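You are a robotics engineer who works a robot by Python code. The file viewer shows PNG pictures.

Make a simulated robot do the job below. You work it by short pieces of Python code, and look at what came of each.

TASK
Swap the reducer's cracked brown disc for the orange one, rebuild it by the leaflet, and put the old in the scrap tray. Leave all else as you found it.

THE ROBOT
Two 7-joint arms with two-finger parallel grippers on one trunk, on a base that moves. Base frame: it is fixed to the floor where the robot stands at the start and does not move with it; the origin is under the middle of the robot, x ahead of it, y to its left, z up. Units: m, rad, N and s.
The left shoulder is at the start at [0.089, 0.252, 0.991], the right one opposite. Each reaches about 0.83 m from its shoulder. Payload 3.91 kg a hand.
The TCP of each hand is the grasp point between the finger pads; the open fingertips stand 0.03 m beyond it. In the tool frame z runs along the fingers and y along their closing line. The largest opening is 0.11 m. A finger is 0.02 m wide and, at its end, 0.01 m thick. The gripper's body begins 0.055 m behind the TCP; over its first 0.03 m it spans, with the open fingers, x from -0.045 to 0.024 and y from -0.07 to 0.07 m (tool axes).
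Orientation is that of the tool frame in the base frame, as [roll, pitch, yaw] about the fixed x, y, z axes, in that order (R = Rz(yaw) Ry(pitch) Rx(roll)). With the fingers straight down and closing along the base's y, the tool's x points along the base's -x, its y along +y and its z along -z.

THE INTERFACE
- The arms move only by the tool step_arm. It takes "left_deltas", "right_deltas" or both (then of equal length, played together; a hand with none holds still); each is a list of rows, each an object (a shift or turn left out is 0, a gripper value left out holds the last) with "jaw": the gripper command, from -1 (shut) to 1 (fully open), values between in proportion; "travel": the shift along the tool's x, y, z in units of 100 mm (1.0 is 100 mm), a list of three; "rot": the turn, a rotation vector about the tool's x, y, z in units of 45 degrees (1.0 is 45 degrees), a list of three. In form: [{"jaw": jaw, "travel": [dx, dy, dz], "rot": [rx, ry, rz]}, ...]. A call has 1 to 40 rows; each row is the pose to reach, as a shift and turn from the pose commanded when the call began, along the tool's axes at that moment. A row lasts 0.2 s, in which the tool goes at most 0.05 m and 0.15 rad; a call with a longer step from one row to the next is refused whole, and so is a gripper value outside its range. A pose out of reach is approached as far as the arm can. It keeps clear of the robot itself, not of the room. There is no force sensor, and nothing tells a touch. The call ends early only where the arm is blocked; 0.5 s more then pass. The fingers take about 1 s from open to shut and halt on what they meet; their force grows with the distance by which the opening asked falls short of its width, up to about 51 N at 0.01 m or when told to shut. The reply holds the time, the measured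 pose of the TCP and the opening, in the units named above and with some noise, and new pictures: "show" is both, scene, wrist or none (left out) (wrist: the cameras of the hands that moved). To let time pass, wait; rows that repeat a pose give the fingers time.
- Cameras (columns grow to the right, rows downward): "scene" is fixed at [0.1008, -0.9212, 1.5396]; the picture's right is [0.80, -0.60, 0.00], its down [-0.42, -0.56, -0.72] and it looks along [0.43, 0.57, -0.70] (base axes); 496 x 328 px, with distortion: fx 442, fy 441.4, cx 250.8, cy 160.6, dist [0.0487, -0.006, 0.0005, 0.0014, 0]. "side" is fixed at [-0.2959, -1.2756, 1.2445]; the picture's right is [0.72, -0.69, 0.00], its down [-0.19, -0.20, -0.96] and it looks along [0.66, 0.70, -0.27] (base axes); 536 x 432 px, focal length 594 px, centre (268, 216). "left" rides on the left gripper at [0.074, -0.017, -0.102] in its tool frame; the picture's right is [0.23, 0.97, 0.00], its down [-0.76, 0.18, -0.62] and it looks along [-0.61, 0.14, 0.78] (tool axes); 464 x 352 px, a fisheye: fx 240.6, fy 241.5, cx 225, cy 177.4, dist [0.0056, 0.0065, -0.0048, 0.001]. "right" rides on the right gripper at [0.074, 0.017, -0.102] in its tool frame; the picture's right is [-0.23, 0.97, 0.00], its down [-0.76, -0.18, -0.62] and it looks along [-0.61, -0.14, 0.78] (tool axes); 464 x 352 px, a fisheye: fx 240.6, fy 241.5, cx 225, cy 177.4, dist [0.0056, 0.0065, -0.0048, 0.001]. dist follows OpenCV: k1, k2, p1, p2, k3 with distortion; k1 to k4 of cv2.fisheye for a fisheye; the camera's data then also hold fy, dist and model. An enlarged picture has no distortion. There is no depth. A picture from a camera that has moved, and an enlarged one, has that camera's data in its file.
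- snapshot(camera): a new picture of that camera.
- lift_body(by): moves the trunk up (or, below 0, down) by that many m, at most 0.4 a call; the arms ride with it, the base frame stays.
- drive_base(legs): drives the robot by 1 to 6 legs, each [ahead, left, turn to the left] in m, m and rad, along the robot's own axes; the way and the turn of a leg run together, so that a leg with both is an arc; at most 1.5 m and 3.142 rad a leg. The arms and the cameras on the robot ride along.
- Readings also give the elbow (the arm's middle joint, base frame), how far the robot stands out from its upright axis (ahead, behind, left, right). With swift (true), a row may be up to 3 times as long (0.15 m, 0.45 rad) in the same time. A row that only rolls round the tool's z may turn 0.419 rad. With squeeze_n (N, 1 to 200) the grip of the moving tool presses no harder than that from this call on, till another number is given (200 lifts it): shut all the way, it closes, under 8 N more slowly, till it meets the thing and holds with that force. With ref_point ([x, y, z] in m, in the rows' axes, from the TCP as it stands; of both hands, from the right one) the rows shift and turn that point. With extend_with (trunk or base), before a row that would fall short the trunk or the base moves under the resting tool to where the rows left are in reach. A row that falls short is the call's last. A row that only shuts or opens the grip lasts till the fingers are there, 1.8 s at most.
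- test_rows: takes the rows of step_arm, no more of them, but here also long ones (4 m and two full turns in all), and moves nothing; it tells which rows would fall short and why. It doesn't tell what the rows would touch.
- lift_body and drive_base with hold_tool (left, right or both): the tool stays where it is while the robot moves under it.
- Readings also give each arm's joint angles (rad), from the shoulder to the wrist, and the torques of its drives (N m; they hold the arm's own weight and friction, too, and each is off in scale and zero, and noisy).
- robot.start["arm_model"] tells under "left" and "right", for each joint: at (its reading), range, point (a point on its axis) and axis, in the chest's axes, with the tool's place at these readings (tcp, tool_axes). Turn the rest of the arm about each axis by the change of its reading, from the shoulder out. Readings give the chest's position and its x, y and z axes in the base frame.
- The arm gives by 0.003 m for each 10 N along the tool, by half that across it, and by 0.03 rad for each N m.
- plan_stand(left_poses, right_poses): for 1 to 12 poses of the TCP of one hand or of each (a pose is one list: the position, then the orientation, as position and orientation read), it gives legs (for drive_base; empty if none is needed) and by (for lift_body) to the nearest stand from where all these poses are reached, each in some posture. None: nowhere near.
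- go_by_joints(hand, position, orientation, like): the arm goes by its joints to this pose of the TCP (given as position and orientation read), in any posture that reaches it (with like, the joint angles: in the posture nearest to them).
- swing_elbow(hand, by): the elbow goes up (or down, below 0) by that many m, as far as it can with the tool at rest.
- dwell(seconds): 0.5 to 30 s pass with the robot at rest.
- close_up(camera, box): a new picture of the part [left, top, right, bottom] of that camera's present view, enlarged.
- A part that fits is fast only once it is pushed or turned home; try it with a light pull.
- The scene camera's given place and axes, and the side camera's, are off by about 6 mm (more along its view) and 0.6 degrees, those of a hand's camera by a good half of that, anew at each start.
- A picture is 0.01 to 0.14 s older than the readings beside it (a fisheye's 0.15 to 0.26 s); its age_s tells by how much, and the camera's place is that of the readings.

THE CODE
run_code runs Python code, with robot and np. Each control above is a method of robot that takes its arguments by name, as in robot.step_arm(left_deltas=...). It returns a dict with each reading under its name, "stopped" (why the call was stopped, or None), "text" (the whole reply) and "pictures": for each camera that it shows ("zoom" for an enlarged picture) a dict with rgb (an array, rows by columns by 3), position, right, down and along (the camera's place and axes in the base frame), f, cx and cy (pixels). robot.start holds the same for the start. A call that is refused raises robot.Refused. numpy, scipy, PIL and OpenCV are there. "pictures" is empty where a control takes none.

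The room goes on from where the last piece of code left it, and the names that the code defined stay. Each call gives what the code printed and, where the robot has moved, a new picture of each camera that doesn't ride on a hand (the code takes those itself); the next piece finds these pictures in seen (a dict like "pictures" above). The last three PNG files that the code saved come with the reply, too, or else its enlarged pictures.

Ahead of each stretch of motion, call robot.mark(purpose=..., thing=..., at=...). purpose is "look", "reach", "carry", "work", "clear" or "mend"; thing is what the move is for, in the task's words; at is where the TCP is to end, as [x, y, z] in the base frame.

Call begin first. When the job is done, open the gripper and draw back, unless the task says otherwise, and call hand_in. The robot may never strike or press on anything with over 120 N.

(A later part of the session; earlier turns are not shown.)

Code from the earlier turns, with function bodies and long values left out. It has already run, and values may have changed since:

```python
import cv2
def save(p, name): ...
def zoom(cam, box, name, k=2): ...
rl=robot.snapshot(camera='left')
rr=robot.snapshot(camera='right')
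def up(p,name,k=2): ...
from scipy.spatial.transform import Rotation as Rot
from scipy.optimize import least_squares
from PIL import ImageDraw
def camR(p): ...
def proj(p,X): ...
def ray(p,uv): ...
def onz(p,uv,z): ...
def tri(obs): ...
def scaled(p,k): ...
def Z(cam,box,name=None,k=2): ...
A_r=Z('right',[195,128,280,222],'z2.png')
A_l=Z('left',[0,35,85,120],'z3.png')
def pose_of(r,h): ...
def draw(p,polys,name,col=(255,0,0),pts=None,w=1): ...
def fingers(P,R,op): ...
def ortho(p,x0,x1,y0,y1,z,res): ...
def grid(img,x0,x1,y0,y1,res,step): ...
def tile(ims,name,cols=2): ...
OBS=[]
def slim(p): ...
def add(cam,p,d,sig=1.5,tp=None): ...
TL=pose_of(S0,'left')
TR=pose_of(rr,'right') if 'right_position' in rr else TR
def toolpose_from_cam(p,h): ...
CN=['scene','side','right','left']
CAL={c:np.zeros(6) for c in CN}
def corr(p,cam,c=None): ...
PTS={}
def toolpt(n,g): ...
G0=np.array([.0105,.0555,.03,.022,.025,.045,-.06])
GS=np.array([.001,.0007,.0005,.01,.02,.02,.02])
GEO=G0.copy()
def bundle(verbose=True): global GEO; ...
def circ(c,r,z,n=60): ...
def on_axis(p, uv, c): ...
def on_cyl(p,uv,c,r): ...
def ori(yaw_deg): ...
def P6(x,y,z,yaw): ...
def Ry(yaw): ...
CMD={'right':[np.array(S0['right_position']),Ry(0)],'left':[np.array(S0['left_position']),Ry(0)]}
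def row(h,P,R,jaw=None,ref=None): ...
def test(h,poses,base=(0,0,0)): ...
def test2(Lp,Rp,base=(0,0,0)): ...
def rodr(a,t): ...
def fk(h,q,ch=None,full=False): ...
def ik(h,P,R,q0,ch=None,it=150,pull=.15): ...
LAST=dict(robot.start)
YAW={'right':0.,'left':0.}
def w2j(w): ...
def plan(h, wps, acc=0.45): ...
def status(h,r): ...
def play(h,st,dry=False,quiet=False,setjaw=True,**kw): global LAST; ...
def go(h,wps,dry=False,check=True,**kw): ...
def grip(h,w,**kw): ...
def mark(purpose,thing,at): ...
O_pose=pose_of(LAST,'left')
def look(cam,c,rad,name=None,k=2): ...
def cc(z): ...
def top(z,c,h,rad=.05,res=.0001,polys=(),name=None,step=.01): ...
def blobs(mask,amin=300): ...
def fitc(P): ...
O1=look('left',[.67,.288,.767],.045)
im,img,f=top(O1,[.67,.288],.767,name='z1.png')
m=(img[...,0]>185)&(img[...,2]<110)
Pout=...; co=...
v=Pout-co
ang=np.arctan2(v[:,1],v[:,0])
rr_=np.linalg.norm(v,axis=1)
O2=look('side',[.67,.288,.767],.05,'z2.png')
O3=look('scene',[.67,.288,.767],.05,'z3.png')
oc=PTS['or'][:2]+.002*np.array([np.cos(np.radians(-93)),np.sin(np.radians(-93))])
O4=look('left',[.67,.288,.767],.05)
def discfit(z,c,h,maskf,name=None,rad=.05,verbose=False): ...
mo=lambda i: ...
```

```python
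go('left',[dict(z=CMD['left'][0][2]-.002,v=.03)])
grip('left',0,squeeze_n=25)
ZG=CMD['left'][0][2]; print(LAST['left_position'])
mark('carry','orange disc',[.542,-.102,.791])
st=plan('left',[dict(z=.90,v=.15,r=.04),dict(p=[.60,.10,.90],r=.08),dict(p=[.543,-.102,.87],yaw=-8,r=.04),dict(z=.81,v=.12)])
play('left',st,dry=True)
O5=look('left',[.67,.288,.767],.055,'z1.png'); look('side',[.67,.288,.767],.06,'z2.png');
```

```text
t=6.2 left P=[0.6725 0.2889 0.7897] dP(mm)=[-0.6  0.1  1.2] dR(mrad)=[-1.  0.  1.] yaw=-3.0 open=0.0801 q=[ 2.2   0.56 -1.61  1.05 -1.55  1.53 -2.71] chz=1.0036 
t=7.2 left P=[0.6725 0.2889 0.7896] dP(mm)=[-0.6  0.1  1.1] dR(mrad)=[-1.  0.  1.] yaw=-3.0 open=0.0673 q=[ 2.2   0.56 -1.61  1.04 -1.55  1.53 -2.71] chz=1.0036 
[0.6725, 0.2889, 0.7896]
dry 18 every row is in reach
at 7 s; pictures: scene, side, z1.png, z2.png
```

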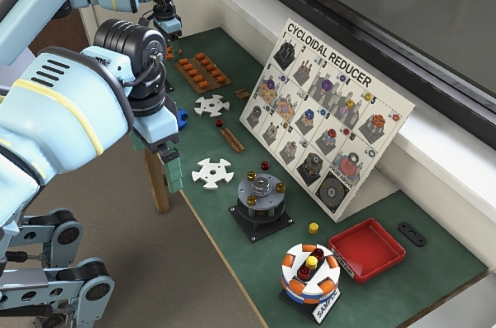

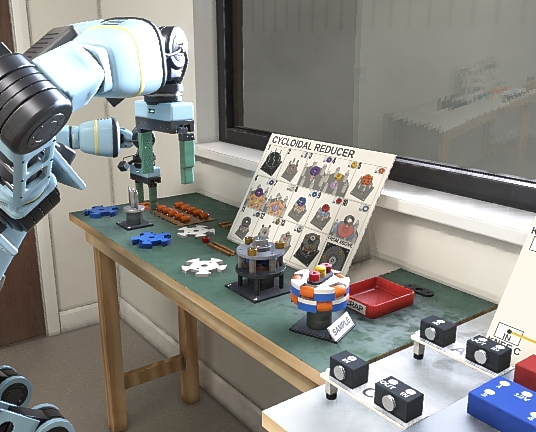

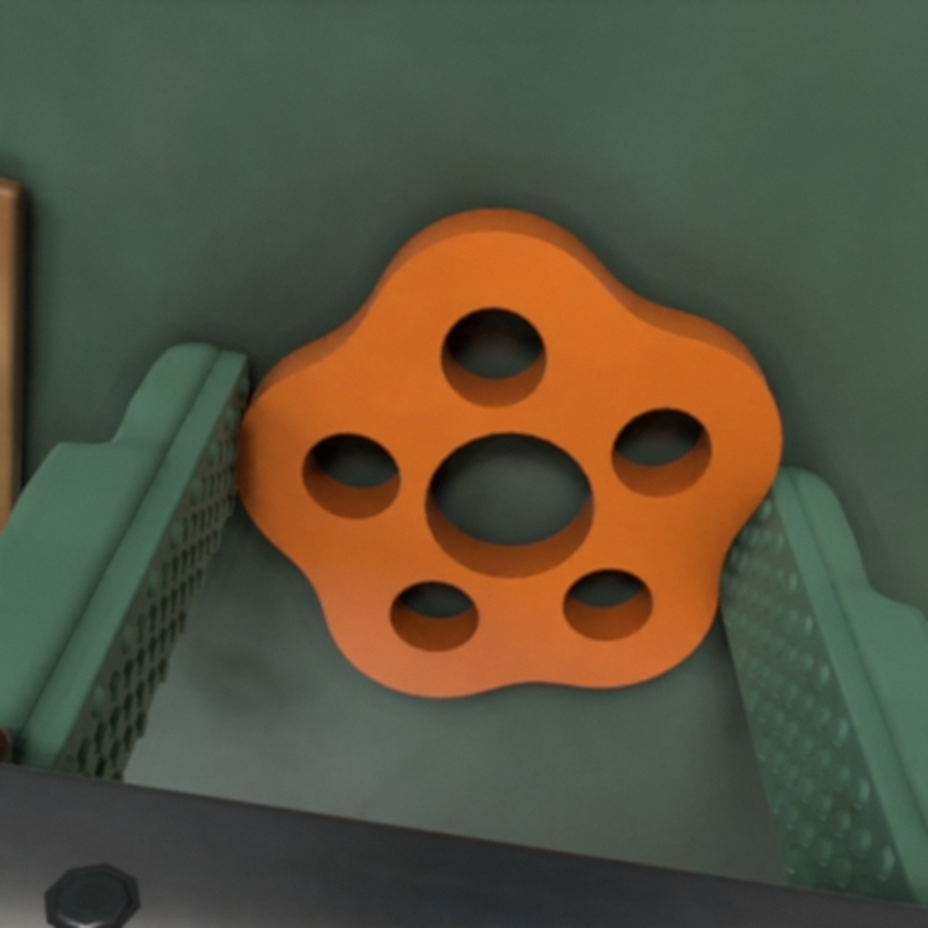

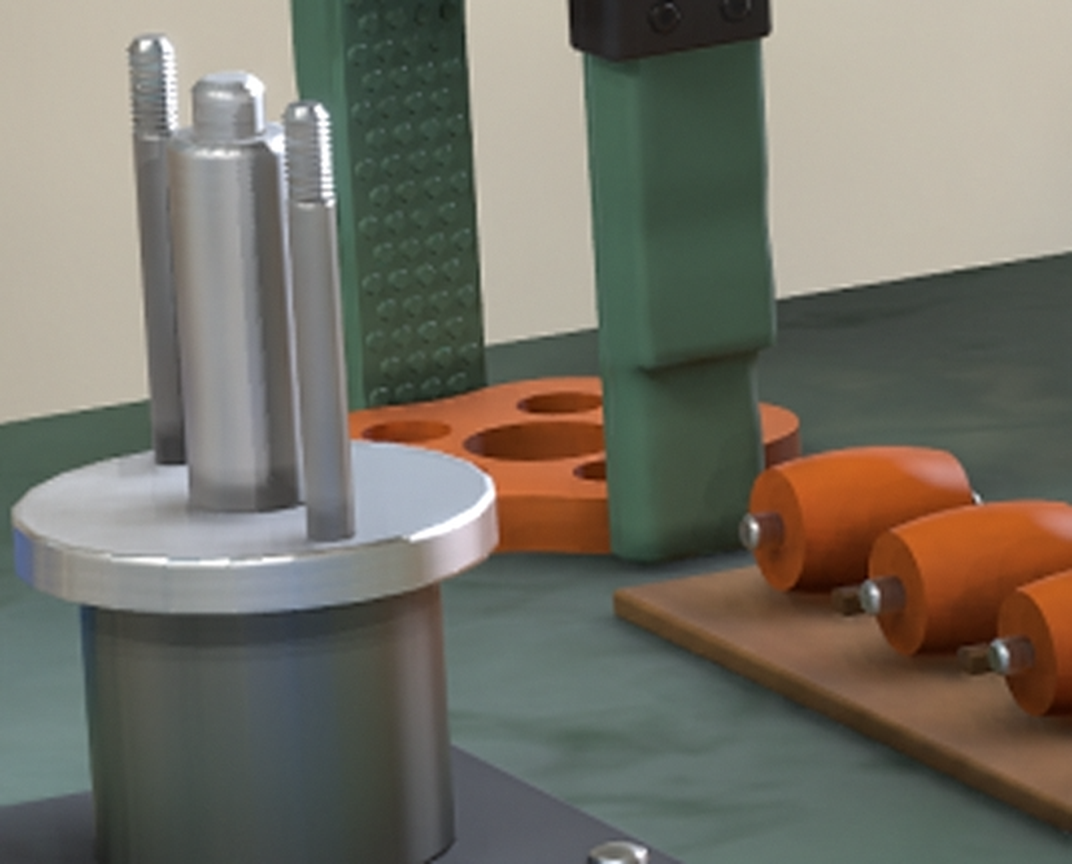

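```python
go('left',[dict(z=.895,v=.15,r=.05),dict(p=[.63,.07,.895],r=.08),dict(p=[.5435,-.102,.86],yaw=-8,r=.04),dict(z=.80,v=.12,r=.005),dict(z=.7935,v=.04)])
look('left',[.542,-.10,.77],.075,'z1.png'); look('side',[.542,-.10,.767],.07,'z2.png');
```

```text
t=11.2 left P=[ 0.5446 -0.1021  0.7958] dP(mm)=[ 1.1 -0.1  2.3] dR(mrad)=[-3. -5.  3.] yaw=-8.0 open=0.0668 q=[ 2.23 -0.13 -1.64  1.11 -1.52  1.51 -2.04] chz=1.0032
at 11 s; pictures: scene, side, z1.png, z2.png
```

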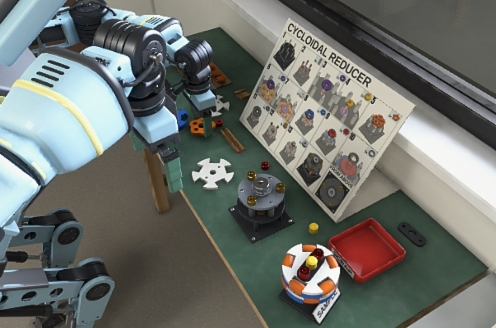

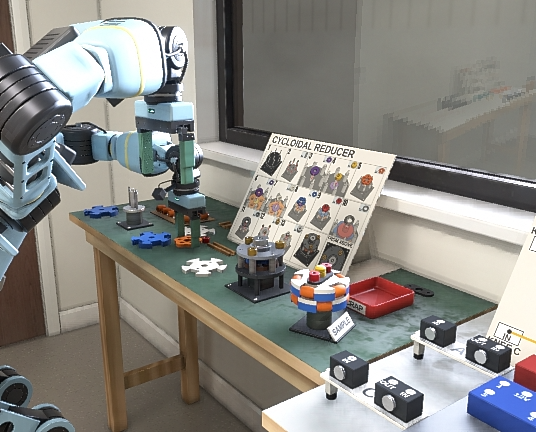

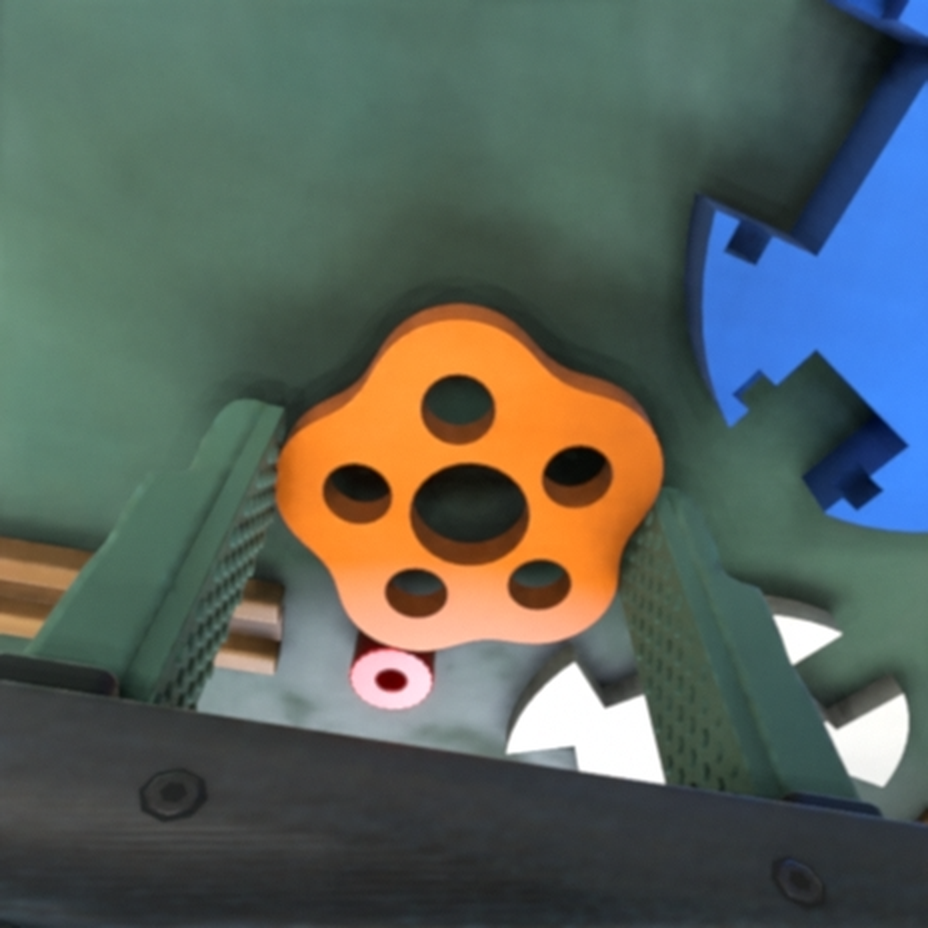

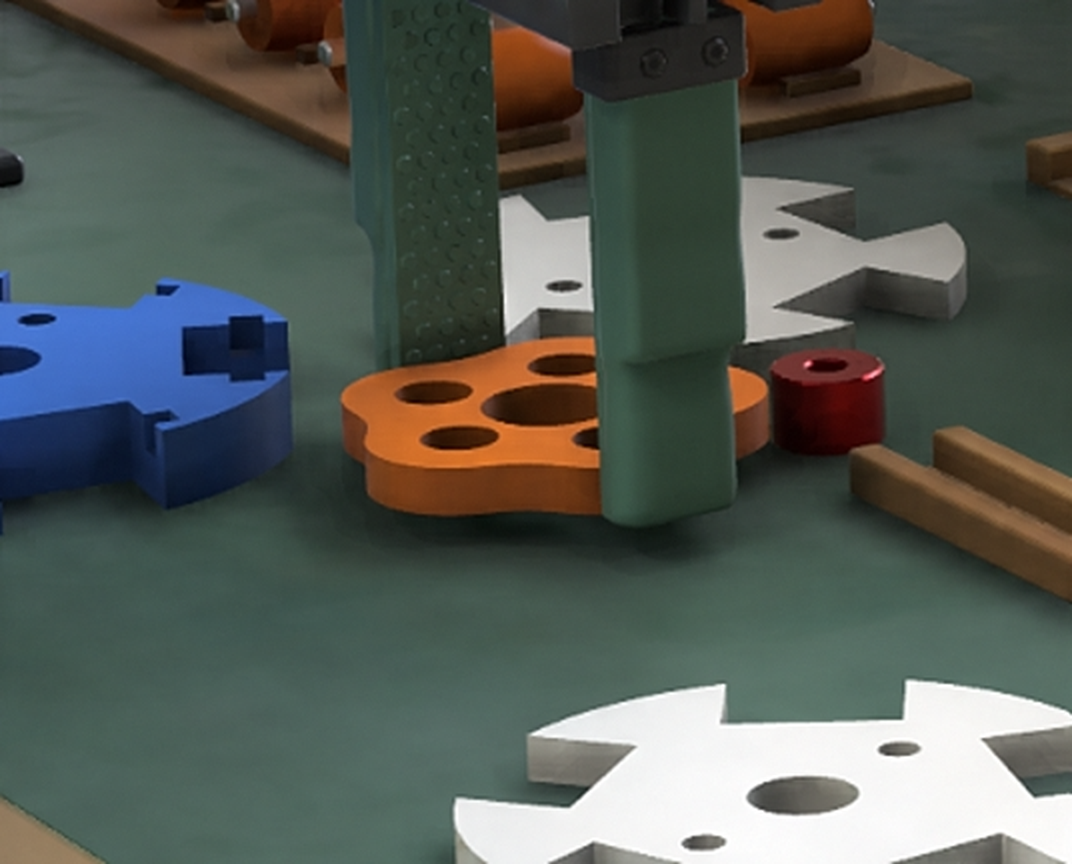

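```python
go('left',[dict(p=[.5415,-.102,.7882],v=.03)])
mark('clear','orange disc',[.52,.17,.97])
grip('left',.079)
go('left',[dict(z=.90,v=.15,r=.05),dict(p=[.52,.17,.97],w=.11,yaw=0)])
O6=look('scene',[.542,-.10,.767],.07,'z1.png')
```

```text
t=11.9 left P=[ 0.5413 -0.1025  0.7906] dP(mm)=[-0.2 -0.5  2.4] dR(mrad)=[-2. -5.  1.] yaw=-8.0 open=0.0668 q=[ 2.23 -0.13 -1.65  1.13 -1.52  1.51 -2.03] chz=1.0032 
t=12.5 left P=[ 0.5416 -0.1026  0.7904] dP(mm)=[ 0.1 -0.6  2.2] dR(mrad)=[2. 5. 3.] yaw=-8.0 open=0.0789 q=[ 2.22 -0.13 -1.65  1.11 -1.51  1.52 -2.04] chz=1.0032 
t=15.6 left P=[0.5186 0.1699 0.972 ] dP(mm)=[-1.4 -0.1  2. ] dR(mrad)=[-1. -2.  1.] yaw=0.0 open=0.11 q=[ 2.5   0.63 -1.46  1.69 -1.29  1.82 -2.03] chz=1.0032
at 16 s; pictures: scene, side, z1.png
```

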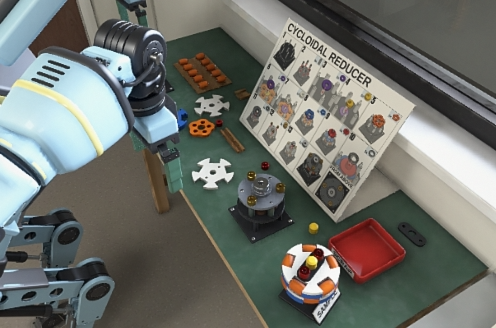

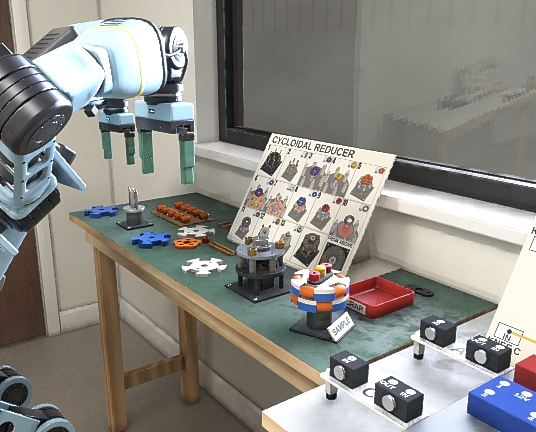

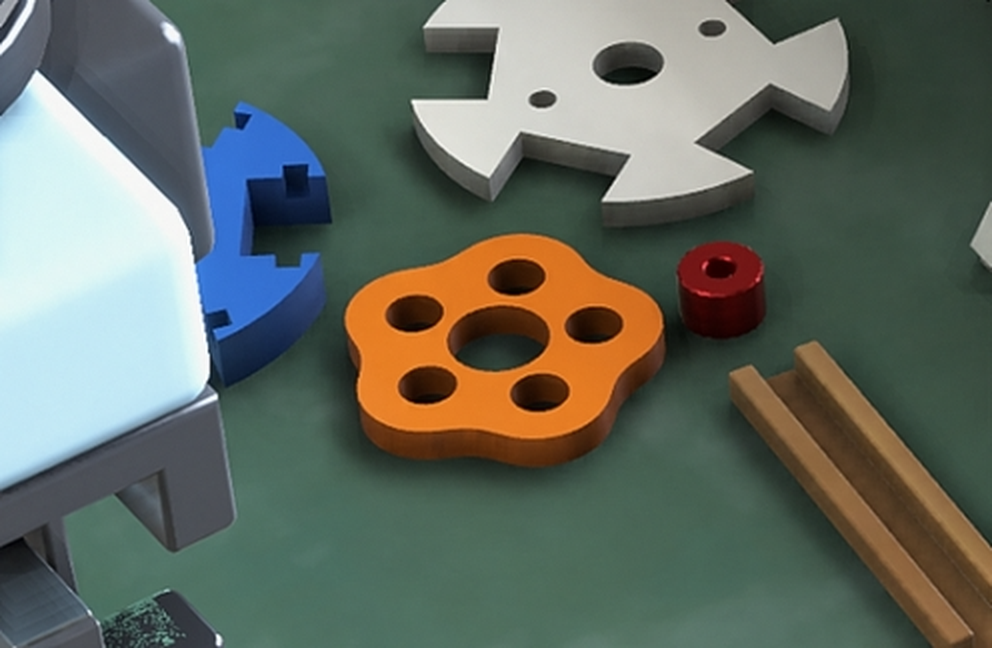

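```python
add('scene',O6,{'or2':(498,338)},2)
tgt=np.array([.481,-.436,.935])
qt,e,mg,el=ik('right',tgt,Ry(0),[2.22,1.29,-1.38,1.82,1.6,-1.8,.5]); print(qt)
mark('reach','pulley of the reducer',[.483,-.436,.891])
r=robot.go_by_joints(hand='right',position=tgt.tolist(),orientation=ori(0),like=qt.tolist()); LAST=r
CMD['right']=[tgt.copy(),Ry(0)]; status('right',r)
K1=look('right',[.483,-.436,.85],.062,'z1.png'); K1s=look('side',[.483,-.436,.875],.075,'z2.png'); K1p=pose_of(LAST,'right')
```

```text
[ 2.3808  1.254  -1.3846  1.7643  1.6991 -1.9075  0.5373]
t=18.5 right P=[ 0.4813 -0.4366  0.9351] dP(mm)=[ 0.3 -0.6  0.1] dR(mrad)=[ 3. -4. -1.] yaw=0.0 open=0.1099 q=[ 2.31  1.25 -1.31  1.77  1.68 -1.92  0.54] chz=1.0034
at 19 s; pictures: scene, side, z1.png, z2.png
```

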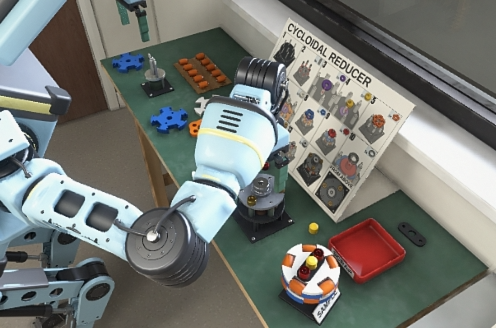

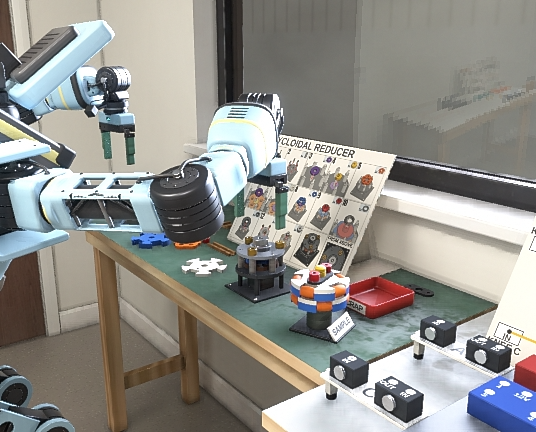

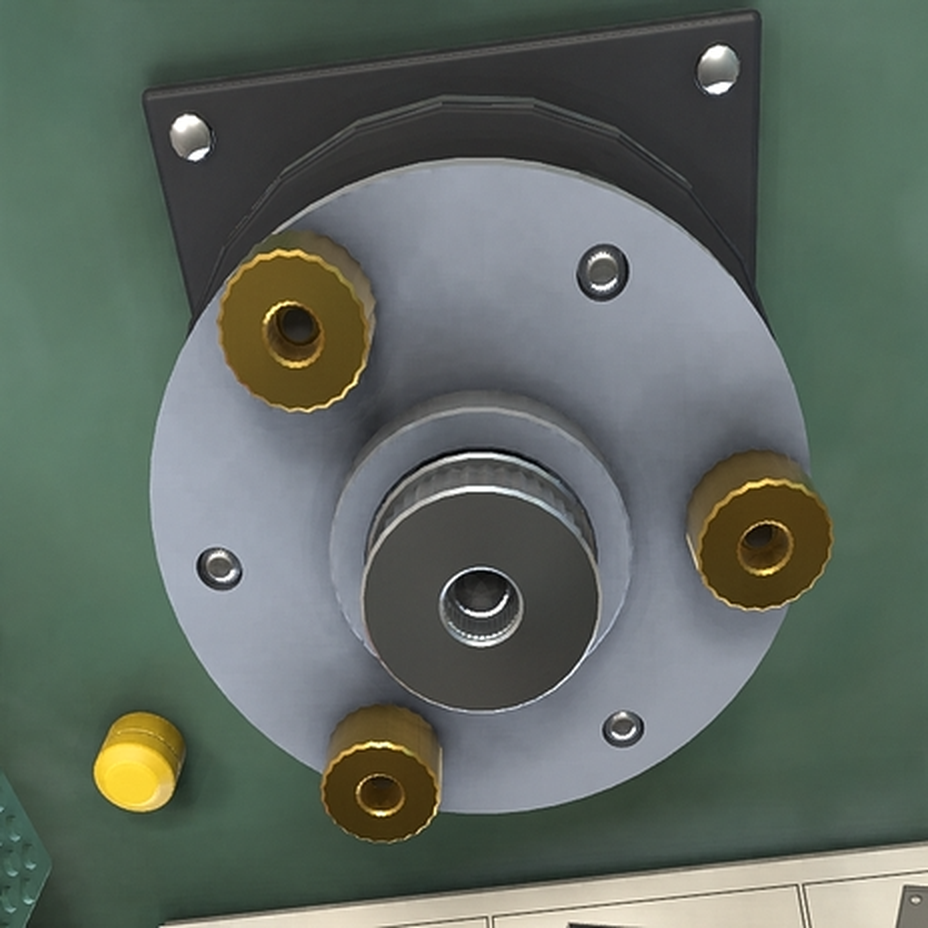

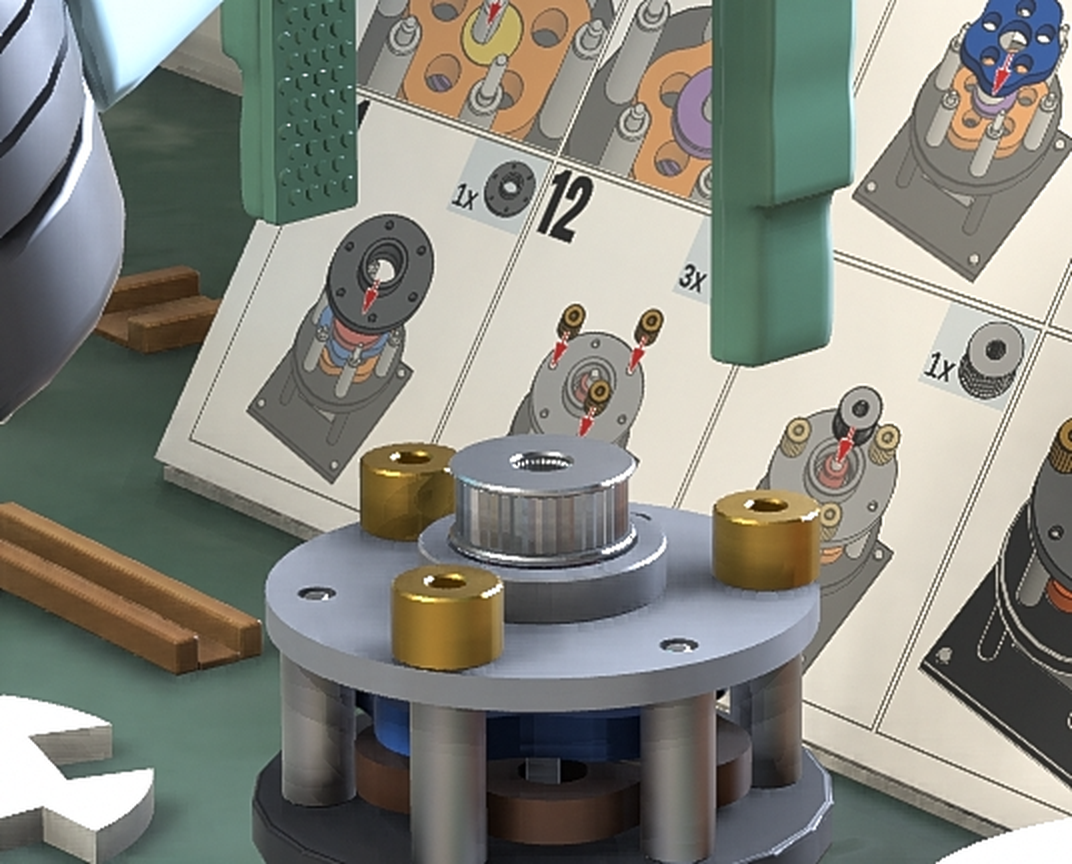

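```python
add('right',K1,dict(knob=(481,607),nA=(294,333),nB=(765,547),nC=(380,794),h1=(603,272),h2=(623,728),h3=(219,568),S1=(717,69),S2=(192,137),yc=(133,776)),2)
add('side',K1s,{'T++':(277,224),'T-+':(357,205),'T+-':(712,359)},1.5,K1p)
add('side',K1s,dict(knob=(543,461),nA=(446,581),nB=(412,457),nC=(767,505),h1=(317,593),h3=(678,645)),1.5)
bundle(False)
for k in 'knob nA nB nC h1 h2 h3 S1 S2'.split(): print(k,PTS[k])
C0=np.mean([PTS[k][:2] for k in 'nA nB nC h1 h2 h3'.split()],0); print(C0)
```

```text
scene [-6.0322 -2.7577 -6.5182  6.3769 -1.797  -3.1508] [1.2717 1.0706 1.5838 1.0648 1.3327 1.3887]
side [ 1.4174  0.6085 -1.3416  2.6733 -1.5328  4.0273] [0.9783 1.4372 1.4368 1.1289 0.8152 1.19  ]
right [ 0.5347  0.8751  4.1388 13.0695 -5.9081  1.7971] [0.1531 0.3916 0.5705 1.0329 0.8368 1.4761]
left [ 4.9174 -2.6708  3.2359  4.2413  6.8069  3.2654] [0.179  0.4026 0.5965 1.2297 1.0266 0.8769]
geo [ 0.0098  0.0562  0.03    0.0242  0.0253  0.0462 -0.0645]
rms 0.6248446412554648
  res right T-+ [-0.2912  3.8764]
  res left T-- [ 0.3447 -2.2632]
  res side T+- [-0.881   2.0547]
knob [ 0.4862 -0.4354  0.8706]
nA [ 0.4491 -0.4511  0.8608]
nB [ 0.4911 -0.3953  0.8608]
nC [ 0.5183 -0.4595  0.8611]
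h1 [ 0.4542 -0.4111  0.8472]
h2 [ 0.5234 -0.4195  0.8475]
h3 [ 0.4815 -0.4753  0.8476]
S1 [ 0.4455 -0.3827  0.7646]
S2 [ 0.4342 -0.4766  0.7649]
[ 0.4863 -0.4353]
at 19 s; pictures: none, as the robot has not moved
```

```python
mark('reach','pulley of the reducer',[.486,-.435,.893])
go('right',[dict(p=[.4858,-.435,.912],w=.05,v=.06,r=.008),dict(z=.8925,v=.04,w=.048)])
K2=look('right',[.486,-.435,.855],.06,'z1.png'); K2s=look('side',[.486,-.435,.865],.055,'z2.png'); K2p=pose_of(LAST,'right')
```

```text
t=19.8 right P=[ 0.4856 -0.4345  0.8919] dP(mm)=[-0.2  0.5 -0.6] dR(mrad)=[ 1. -2. -1.] yaw=0.0 open=0.0489 q=[ 2.22  1.27 -1.33  1.8   1.64 -1.83  0.54] chz=1.0034
at 20 s; pictures: scene, side, z1.png, z2.png
```

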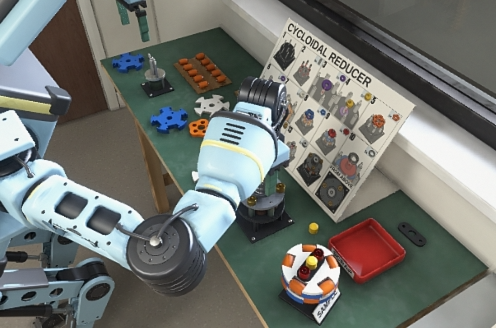

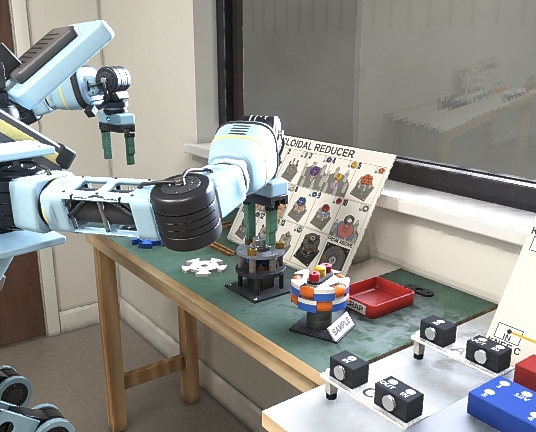

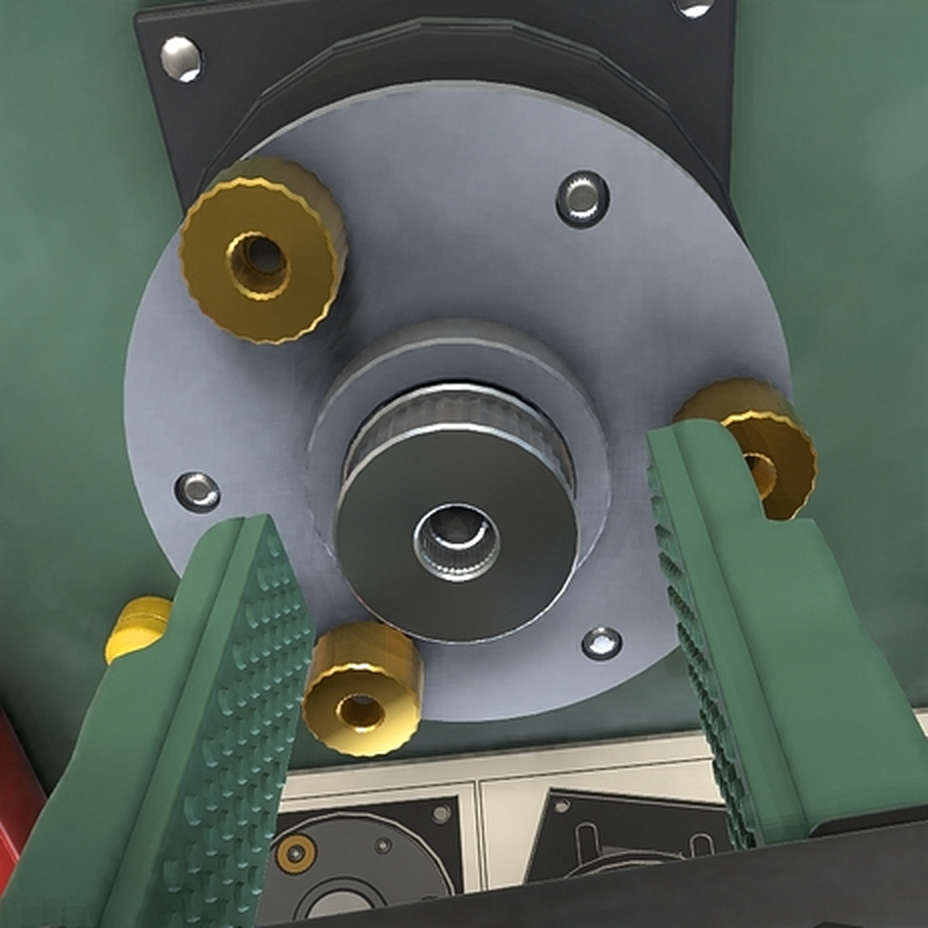

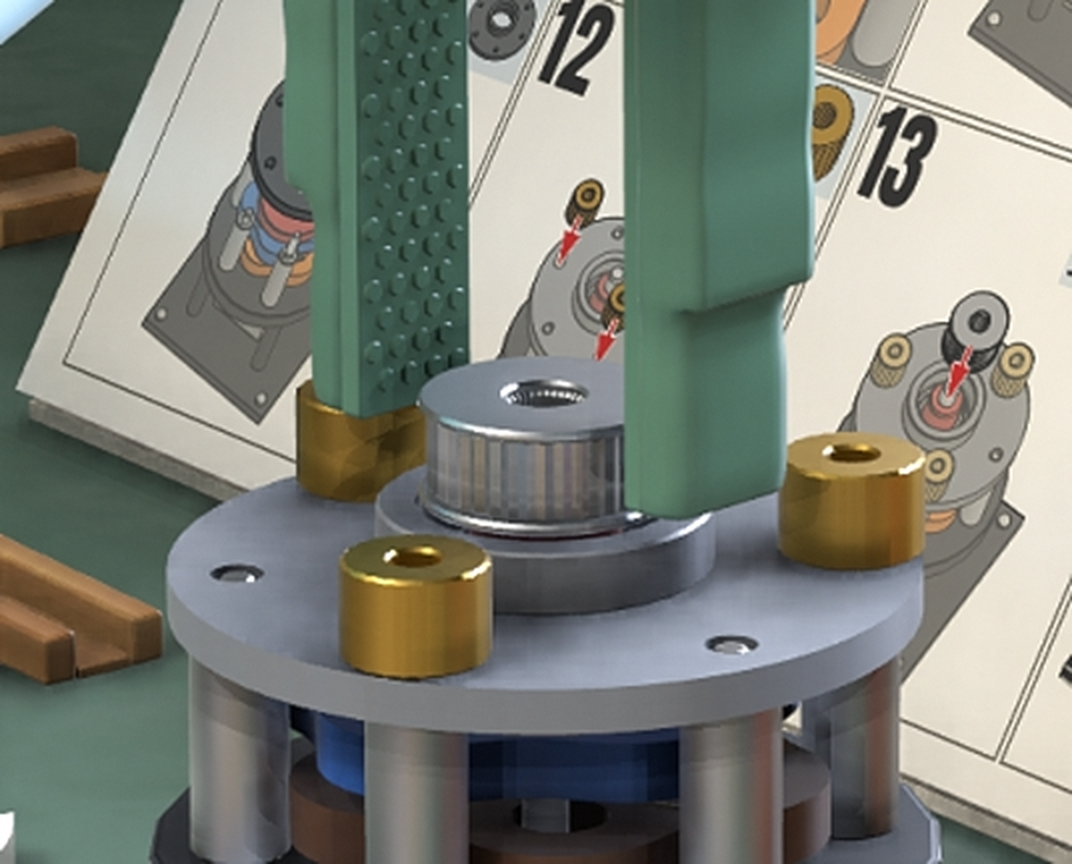

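```python
add('right',K2,dict(knob=(457,542),nA=(259,266),nC=(362,712),h1=(583,199),h2=(602,643),h3=(198,493),S2=(183,59)),2)
add('right',K2,{'T+-':(269,514),'T--':(316,628),'T++':(648,432)},2.5,K2p+(.0485,))
add('side',K2s,{'T++':(359,417),'T+-':(625,511)},2,K2p+(.0485,))
add('side',K2s,dict(knob=(544,393),nA=(416,555),nC=(854,453),h1=(237,574),h3=(732,645)),1.5)
OBS[:]=[o for o in OBS if not(o[0]=='right' and o[3]=='T-+')]
GRP=[] # (hand, tool position, camera position, sigma_t, sigma_r)
def newgrp(h,tp,st=.0003,sr=.002): GRP.append((h,tp[0],tp[0]+tp[1]@np.array([.074,.017 if h=='right' else -.017,-.102]),st,sr))
newgrp('right',TR,.002,.006); newgrp('left',TL,.002,.006); newgrp('left',O_pose,.002,.006); newgrp('right',K1p); newgrp('right',K2p)
def grp_of(o):
    if o[5] is not None: d=[np.linalg.norm(g[1]-o[5][0]) for g in GRP]
    elif o[0] in('right','left'): d=[np.linalg.norm(g[2]-o[1]['position']) for g in GRP]
    else: return -1
    return int(np.argmin(d)) if min(d)<.004 else -1
def bundle(verbose=False):
    global GEO
    names=sorted({o[3] for o in OBS if o[5] is None}); names=[n for n in names if len({tuple(np.round(o[1]['position'],3)) for o in OBS if o[3]==n})>1]
    for n in names:
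        if n not in PTS: PTS[n]=tri([(corr(o[1],o[0]),o[2]) for o in OBS if o[3]==n])[0]
    use=[o for o in OBS if o[5] is not None or o[3] in names]; gi=[grp_of(o) for o in use]; ng=len(GRP)
    x0=np.r_[np.concatenate([CAL[c] for c in CN]),GEO,np.zeros(6*ng),np.concatenate([PTS[n] for n in names])]
    sg=np.r_[[.006,.006,.009,.01,.01,.01]*2,[.0035,.0035,.005,.006,.006,.006]*2]; gs=np.concatenate([[g[3]]*3+[g[4]]*3 for g in GRP]); k0=31+6*ng
    def f(x):
        cal={c:x[6*i:6*i+6] for i,c in enumerate(CN)}; g=x[24:31]; P=dict(zip(names,x[k0:].reshape(-1,3))); D=x[31:k0].reshape(-1,6); DR=Rot.from_rotvec(D[:,3:]).as_matrix()
        out=[]; cache={}
        for (cam,p,uv,n,sig,tp),j in zip(use,gi):
            hand=cam in('right','left')
            if tp is None:
                X=P[n]
                if hand and j>=0: X=GRP[j][1]+DR[j].T@(X-GRP[j][1]-D[j,:3])
            else:
                t=toolpt(n,g)
                if n[0]=='T' and len(tp)>2: t[1]+=np.sign(t[1])*(tp[2]-.11)/2
                X=tp[0]+tp[1]@t
                if not hand and j>=0: X=GRP[j][1]+DR[j]@(X-GRP[j][1])+D[j,:3]
            key=(cam,tuple(p['position']),p['f'],p['cx'])
            if key not in cache: cache[key]=corr(p,cam,cal[cam])
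            out.append((proj(cache[key],X)[0]-uv)/sig)
        return np.r_[np.concatenate(out),x[:24]/sg,(g-G0)/GS,x[31:k0]/gs]
    s=least_squares(f,x0,loss='soft_l1',x_scale=1e-3,max_nfev=15)
    x=s.x; sd=np.sqrt(np.diag(np.linalg.inv(s.jac.T@s.jac)))
    for i,c in enumerate(CN): CAL[c]=x[6*i:6*i+6]; print(c,(CAL[c]*1000).round(1),(sd[6*i:6*i+6]*1000).round(1))
    GEO=x[24:31]; print('geo',GEO); print((x[31:k0].reshape(-1,6)*1000).round(1))
    for i,n in enumerate(names):
        PTS[n]=x[k0+3*i:k0+3+3*i]
        if verbose or n in 'knob nA nB nC h1 S2 w1'.split(): print(n,PTS[n],(sd[k0+3*i:k0+3+3*i]*1000).round(1))
    r=s.fun[:2*len(use)].reshape(-1,2); print('rms',np.sqrt((r**2).mean()))
    for o,e in zip(use,r):
        if np.abs(e).max()>2: print('  res',o[0],o[3],e)
bundle()
C0=np.mean([PTS[k][:2] for k in 'nA nB nC h1 h2 h3'.split()],0); print(C0)
```

```text
scene [ -0.1  -1.5  -7.    6.6   5.6 -12.3] [2.6 2.4 3.  2.5 2.7 3. ]
side [ 3.3  2.4  0.6  2.2  0.9 -3.3] [2.7 3.2 3.8 2.7 2.1 3.1]
right [ 1.1  2.3  4.2  3.5 -2.2  1.9] [0.3 0.6 0.7 3.7 2.1 1.8]
left [ 4.8 -1.4  3.2 -4.6  6.7 -2.6] [0.3 0.7 0.7 4.  2.3 2. ]
geo [ 0.01    0.0563  0.03    0.0231  0.0255  0.0465 -0.0646]
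[[ 0.3  0.3 -0.4 -1.4 -2.  -0.4]
 [-0.2  0.4  1.7  0.1 -1.5  2.1]
 [ 0.1  0.3  0.1  0.3 -0.1  0. ]
 [-1.7 -0.4 -0.5 -0.7  1.2 -0.6]
 [ 1.   0.3  0.4 -0.3 -0.6  0.1]]
S2 [ 0.4311 -0.4768  0.7651] [1.3 0.6 0.9]
h1 [ 0.4518 -0.4117  0.8472] [1.1 0.5 0.7]
knob [ 0.4838 -0.4358  0.8701] [1.1 0.4 0.7]
nA [ 0.447  -0.4515  0.8606] [1.1 0.5 0.7]
nB [ 0.4888 -0.3957  0.8605] [1.1 0.5 0.8]
nC [ 0.516  -0.4599  0.8603] [1.2 0.5 0.8]
w1 [ 0.4713 -0.2607  0.7667] [1.3 0.8 1. ]
rms 0.6754640415225162
  res side T++ [-2.2875  1.1356]
  res right nC [-0.3521  2.8769]
  res right T+- [ 2.8901 -2.8285]
  res right T-- [ 2.6601 -0.7545]
  res right T++ [ 0.7917 -2.4869]
  res side T+- [ 2.8326 -2.6668]
[ 0.4839 -0.4358]
at 20 s; pictures: none, as the robot has not moved
```

```python
MOUNT={}
for h,p,tp in (('right',rr['pictures']['right'],TR),('left',rl['pictures']['left'],TL)):
    MOUNT[h]=(tp[1].T@(p['position']-tp[0]), camR(p)@tp[1]); print(MOUNT[h])
def tool_from(p,h):
    R=camR(p).T@MOUNT[h][1]; U,_,Vt=np.linalg.svd(R); R=U@Vt
    return p['position']-R@MOUNT[h][0],R
K3=look('right',[.486,-.435,.855],.06,'z1.png'); K3s=look('side',[.486,-.435,.865],.055,'z2.png')
for z in (K1,K2,K3):
    P,R=tool_from(z,'right'); print(P,Rot.from_matrix(R@Ry(0).T).as_rotvec()*1000, z['f'],z['cx'],z['cy'])
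print(K1p[0],K2p[0])
```

```text
(array([ 0.0738,  0.0177, -0.1012]), array([[-0.2293,  0.9733,  0.0013],
       [-0.7626, -0.1788, -0.6217],
       [-0.605 , -0.1435,  0.7832]]))
(array([ 0.0732, -0.0185, -0.1046]), array([[ 0.2259,  0.9741,  0.0026],
       [-0.7617,  0.1783, -0.6229],
       [-0.6074,  0.1388,  0.7823]]))
[ 0.4819 -0.4358  0.936 ] [ 2.6    -5.1951  0.4885] 1271.8 484.1 926.7
[ 0.4855 -0.4352  0.894 ] [ 0.9586 -3.1109 -0.6878] 1062.6 481.5 722.5
[ 0.4855 -0.4352  0.894 ] [ 0.9586 -3.1109 -0.6878] 1062.6 481.5 722.5
[ 0.4813 -0.4366  0.9351] [ 0.4856 -0.4345  0.8919]
at 20 s; pictures: z1.png, z2.png
```

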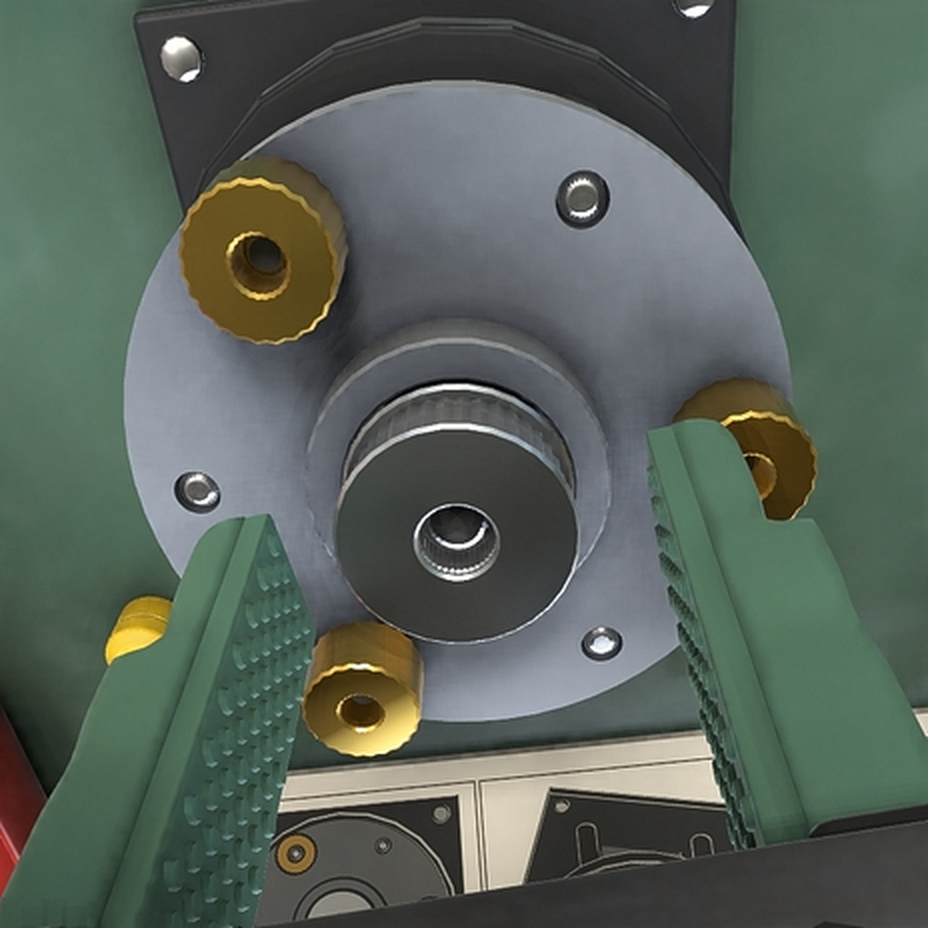

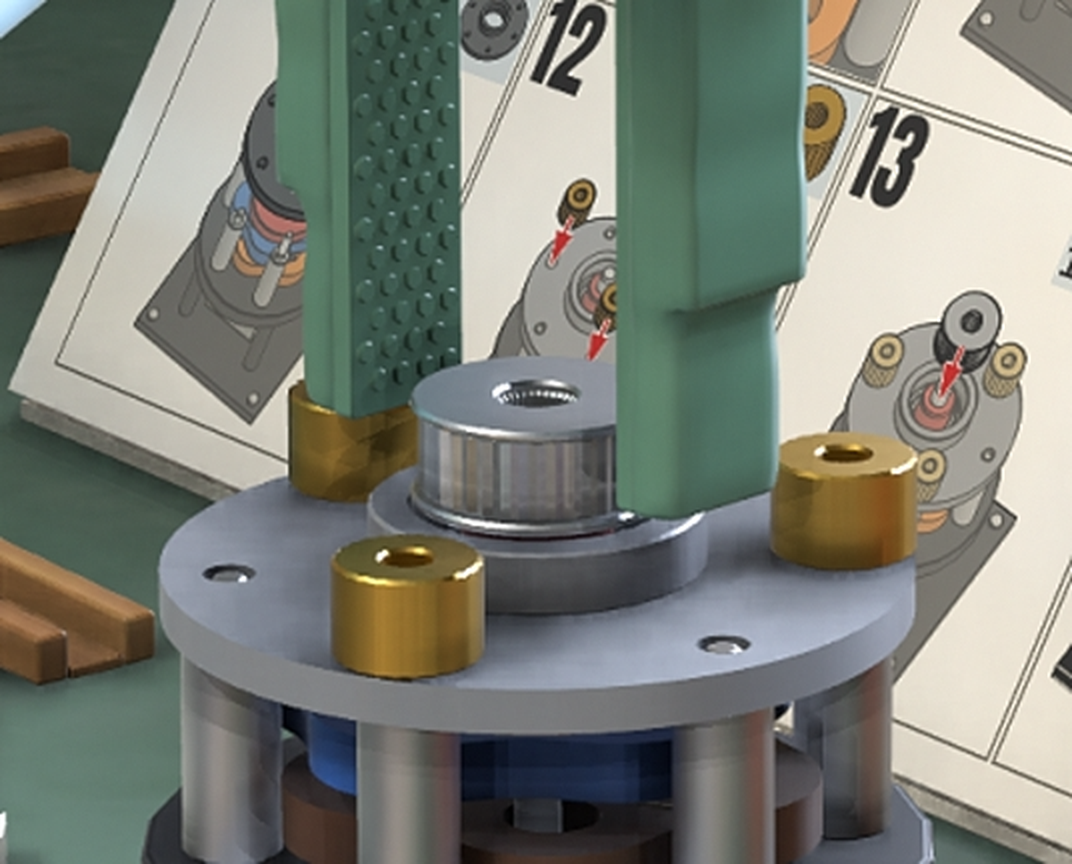

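```python
M=np.array([[-0.2276,0.9737,0.0],[-0.762,-0.178,-0.622],[-0.606,-0.141,0.783]]); U,_,Vt=np.linalg.svd(M); M=U@Vt
MOUNT['right']=(np.array([.074,.017,-.102]),M); MOUNT['left']=(np.array([.074,-.017,-.102]),np.diag([-1,1,1])@M@np.diag([1,-1,1]))
GRP=[]
def newgrp(h,p,st=.001,sr=.003):
    tp=tool_from(p,h); GRP.append((h,tp[0],p['position'],st,sr,tp[1])); return tp
for h,p in (('right',A_r),('left',A_l),('left',O1),('right',K1),('right',K2)): newgrp(h,p)
for i,o in enumerate(OBS):
    if o[5] is not None:
        g=GRP[grp_of(o)]; assert grp_of(o)>=0
        OBS[i]=o[:5]+((g[1],g[5])+tuple(o[5][2:]),)
bundle()
C0=np.mean([PTS[k][:2] for k in 'nA nB nC h1 h2 h3'.split()],0); print(C0)
def locate(z,uvs,h='right'):
    # true tool pose from known static points seen by the hand camera
    tp=tool_from(z,h); q=corr(z,h); X=np.array([PTS[n] if isinstance(n,str) else n for n in uvs]); U=np.array(list(uvs.values()),float)
    def f(x):
        R=Rot.from_rotvec(x[3:]).as_matrix(); return np.r_[((proj(q,tp[0]+(X-tp[0]-x[:3])@R)-U)/1.5).ravel(),x[:3]/.0015,x[3:]/.003]
    s=least_squares(f,np.zeros(6),x_scale=1e-3); R=Rot.from_rotvec(s.x[3:]).as_matrix()
    print('locate: P',tp[0]+s.x[:3],'rot',(Rot.from_matrix(R@tp[1]@Ry(YAW[h]).T).as_rotvec()*1000).round(1),'rms px',round(1.5*np.sqrt((s.fun[:-6]**2).mean()),2),'cmd',CMD[h][0])
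    return tp[0]+s.x[:3],R@tp[1]
locate(K2,dict(knob=(457,542),nA=(259,266),nC=(362,712),h1=(583,199),h2=(602,643),h3=(198,493),S2=(183,59)))
locate(K1,dict(knob=(481,607),nA=(294,333),nB=(765,547),nC=(380,794),h1=(603,272),h2=(623,728),h3=(219,568),S1=(717,69),S2=(192,137),yc=(133,776)));
```

```text
scene [ -1.6  -0.8  -5.1   5.4   3.6 -13.4] [2.3 2.  2.7 2.2 2.3 2.8]
side [ 0.8  3.6  3.7  0.8 -1.3 -3.2] [2.1 2.8 3.6 2.4 1.6 2.8]
right [ 1.7  1.6  5.1  5.7 -0.2  1. ] [0.3 0.6 0.6 3.4 1.9 1.7]
left [ 3.1  0.4  1.7 -2.8  8.9 -2.2] [0.3 0.6 0.7 3.5 2.2 1.9]
geo [ 0.0099  0.0562  0.03    0.0233  0.0254  0.0463 -0.0645]
[[ 0.7  0.   0.2  0.4 -1.1 -0.4]
 [-0.4  0.9 -0.7  2.8 -0.5  1.3]
 [-0.1  0.  -0.   0.   0.1  0. ]
 [-1.6 -1.  -0.4  0.8  1.8 -1.3]
 [ 0.9 -0.   1.3 -1.2 -0.5 -0.2]]
S2 [ 0.4314 -0.4767  0.766 ] [1.1 0.8 1.1]
h1 [ 0.452  -0.4119  0.8478] [0.9 0.7 1. ]
knob [ 0.4839 -0.436   0.8708] [0.9 0.7 1. ]
nA [ 0.4471 -0.4515  0.8612] [0.9 0.7 0.9]
nB [ 0.4888 -0.3962  0.8612] [0.9 0.7 1. ]
nC [ 0.5159 -0.4601  0.861 ] [1.  0.8 1. ]
w1 [ 0.4719 -0.2613  0.7677] [1.  0.8 1.2]
rms 0.8475294154083559
  res side T++ [-2.2859  1.1522]
  res right knob [0.1982 2.1952]
  res right nC [-0.5983  3.0334]
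  res right h2 [1.0006 2.1039]
  res side T++ [ 3.2143 -5.5746]
  res side T+- [ 3.9699 -8.2176]
[ 0.484  -0.4359]
locate: P [ 0.4862 -0.4347  0.8962] rot [-0.1 -3.3 -3.4] rms px 0.48 cmd [ 0.4858 -0.435   0.8925]
locate: P [ 0.4803 -0.4363  0.9345] rot [ 1.5 -4.2 -2.4] rms px 1.21 cmd [ 0.4858 -0.435   0.8925]
at 20 s; pictures: none, as the robot has not moved
```

```python
def rest(h='right',s=.5):
    global LAST
    r=robot.dwell(seconds=s); LAST=r; status(h,r); return r
rest()
K3=look('right',[.486,-.435,.855],.06,'z1.png'); K3s=look('side',[.486,-.435,.865],.055,'z2.png')
P,R=tool_from(K3,'right'); print(P,Rot.from_matrix(R@Ry(0).T).as_rotvec()*1000)
```

```text
t=20.3 right P=[ 0.4855 -0.4344  0.8923] dP(mm)=[-0.3  0.6 -0.2] dR(mrad)=[ 3. -4. -1.] yaw=0.0 open=0.0489 q=[ 2.22  1.27 -1.33  1.8   1.64 -1.83  0.54] chz=1.0034 
[ 0.4855 -0.4348  0.8936] [ 0.1986 -2.9811 -2.6913]
at 20 s; pictures: scene, side, z1.png, z2.png
```

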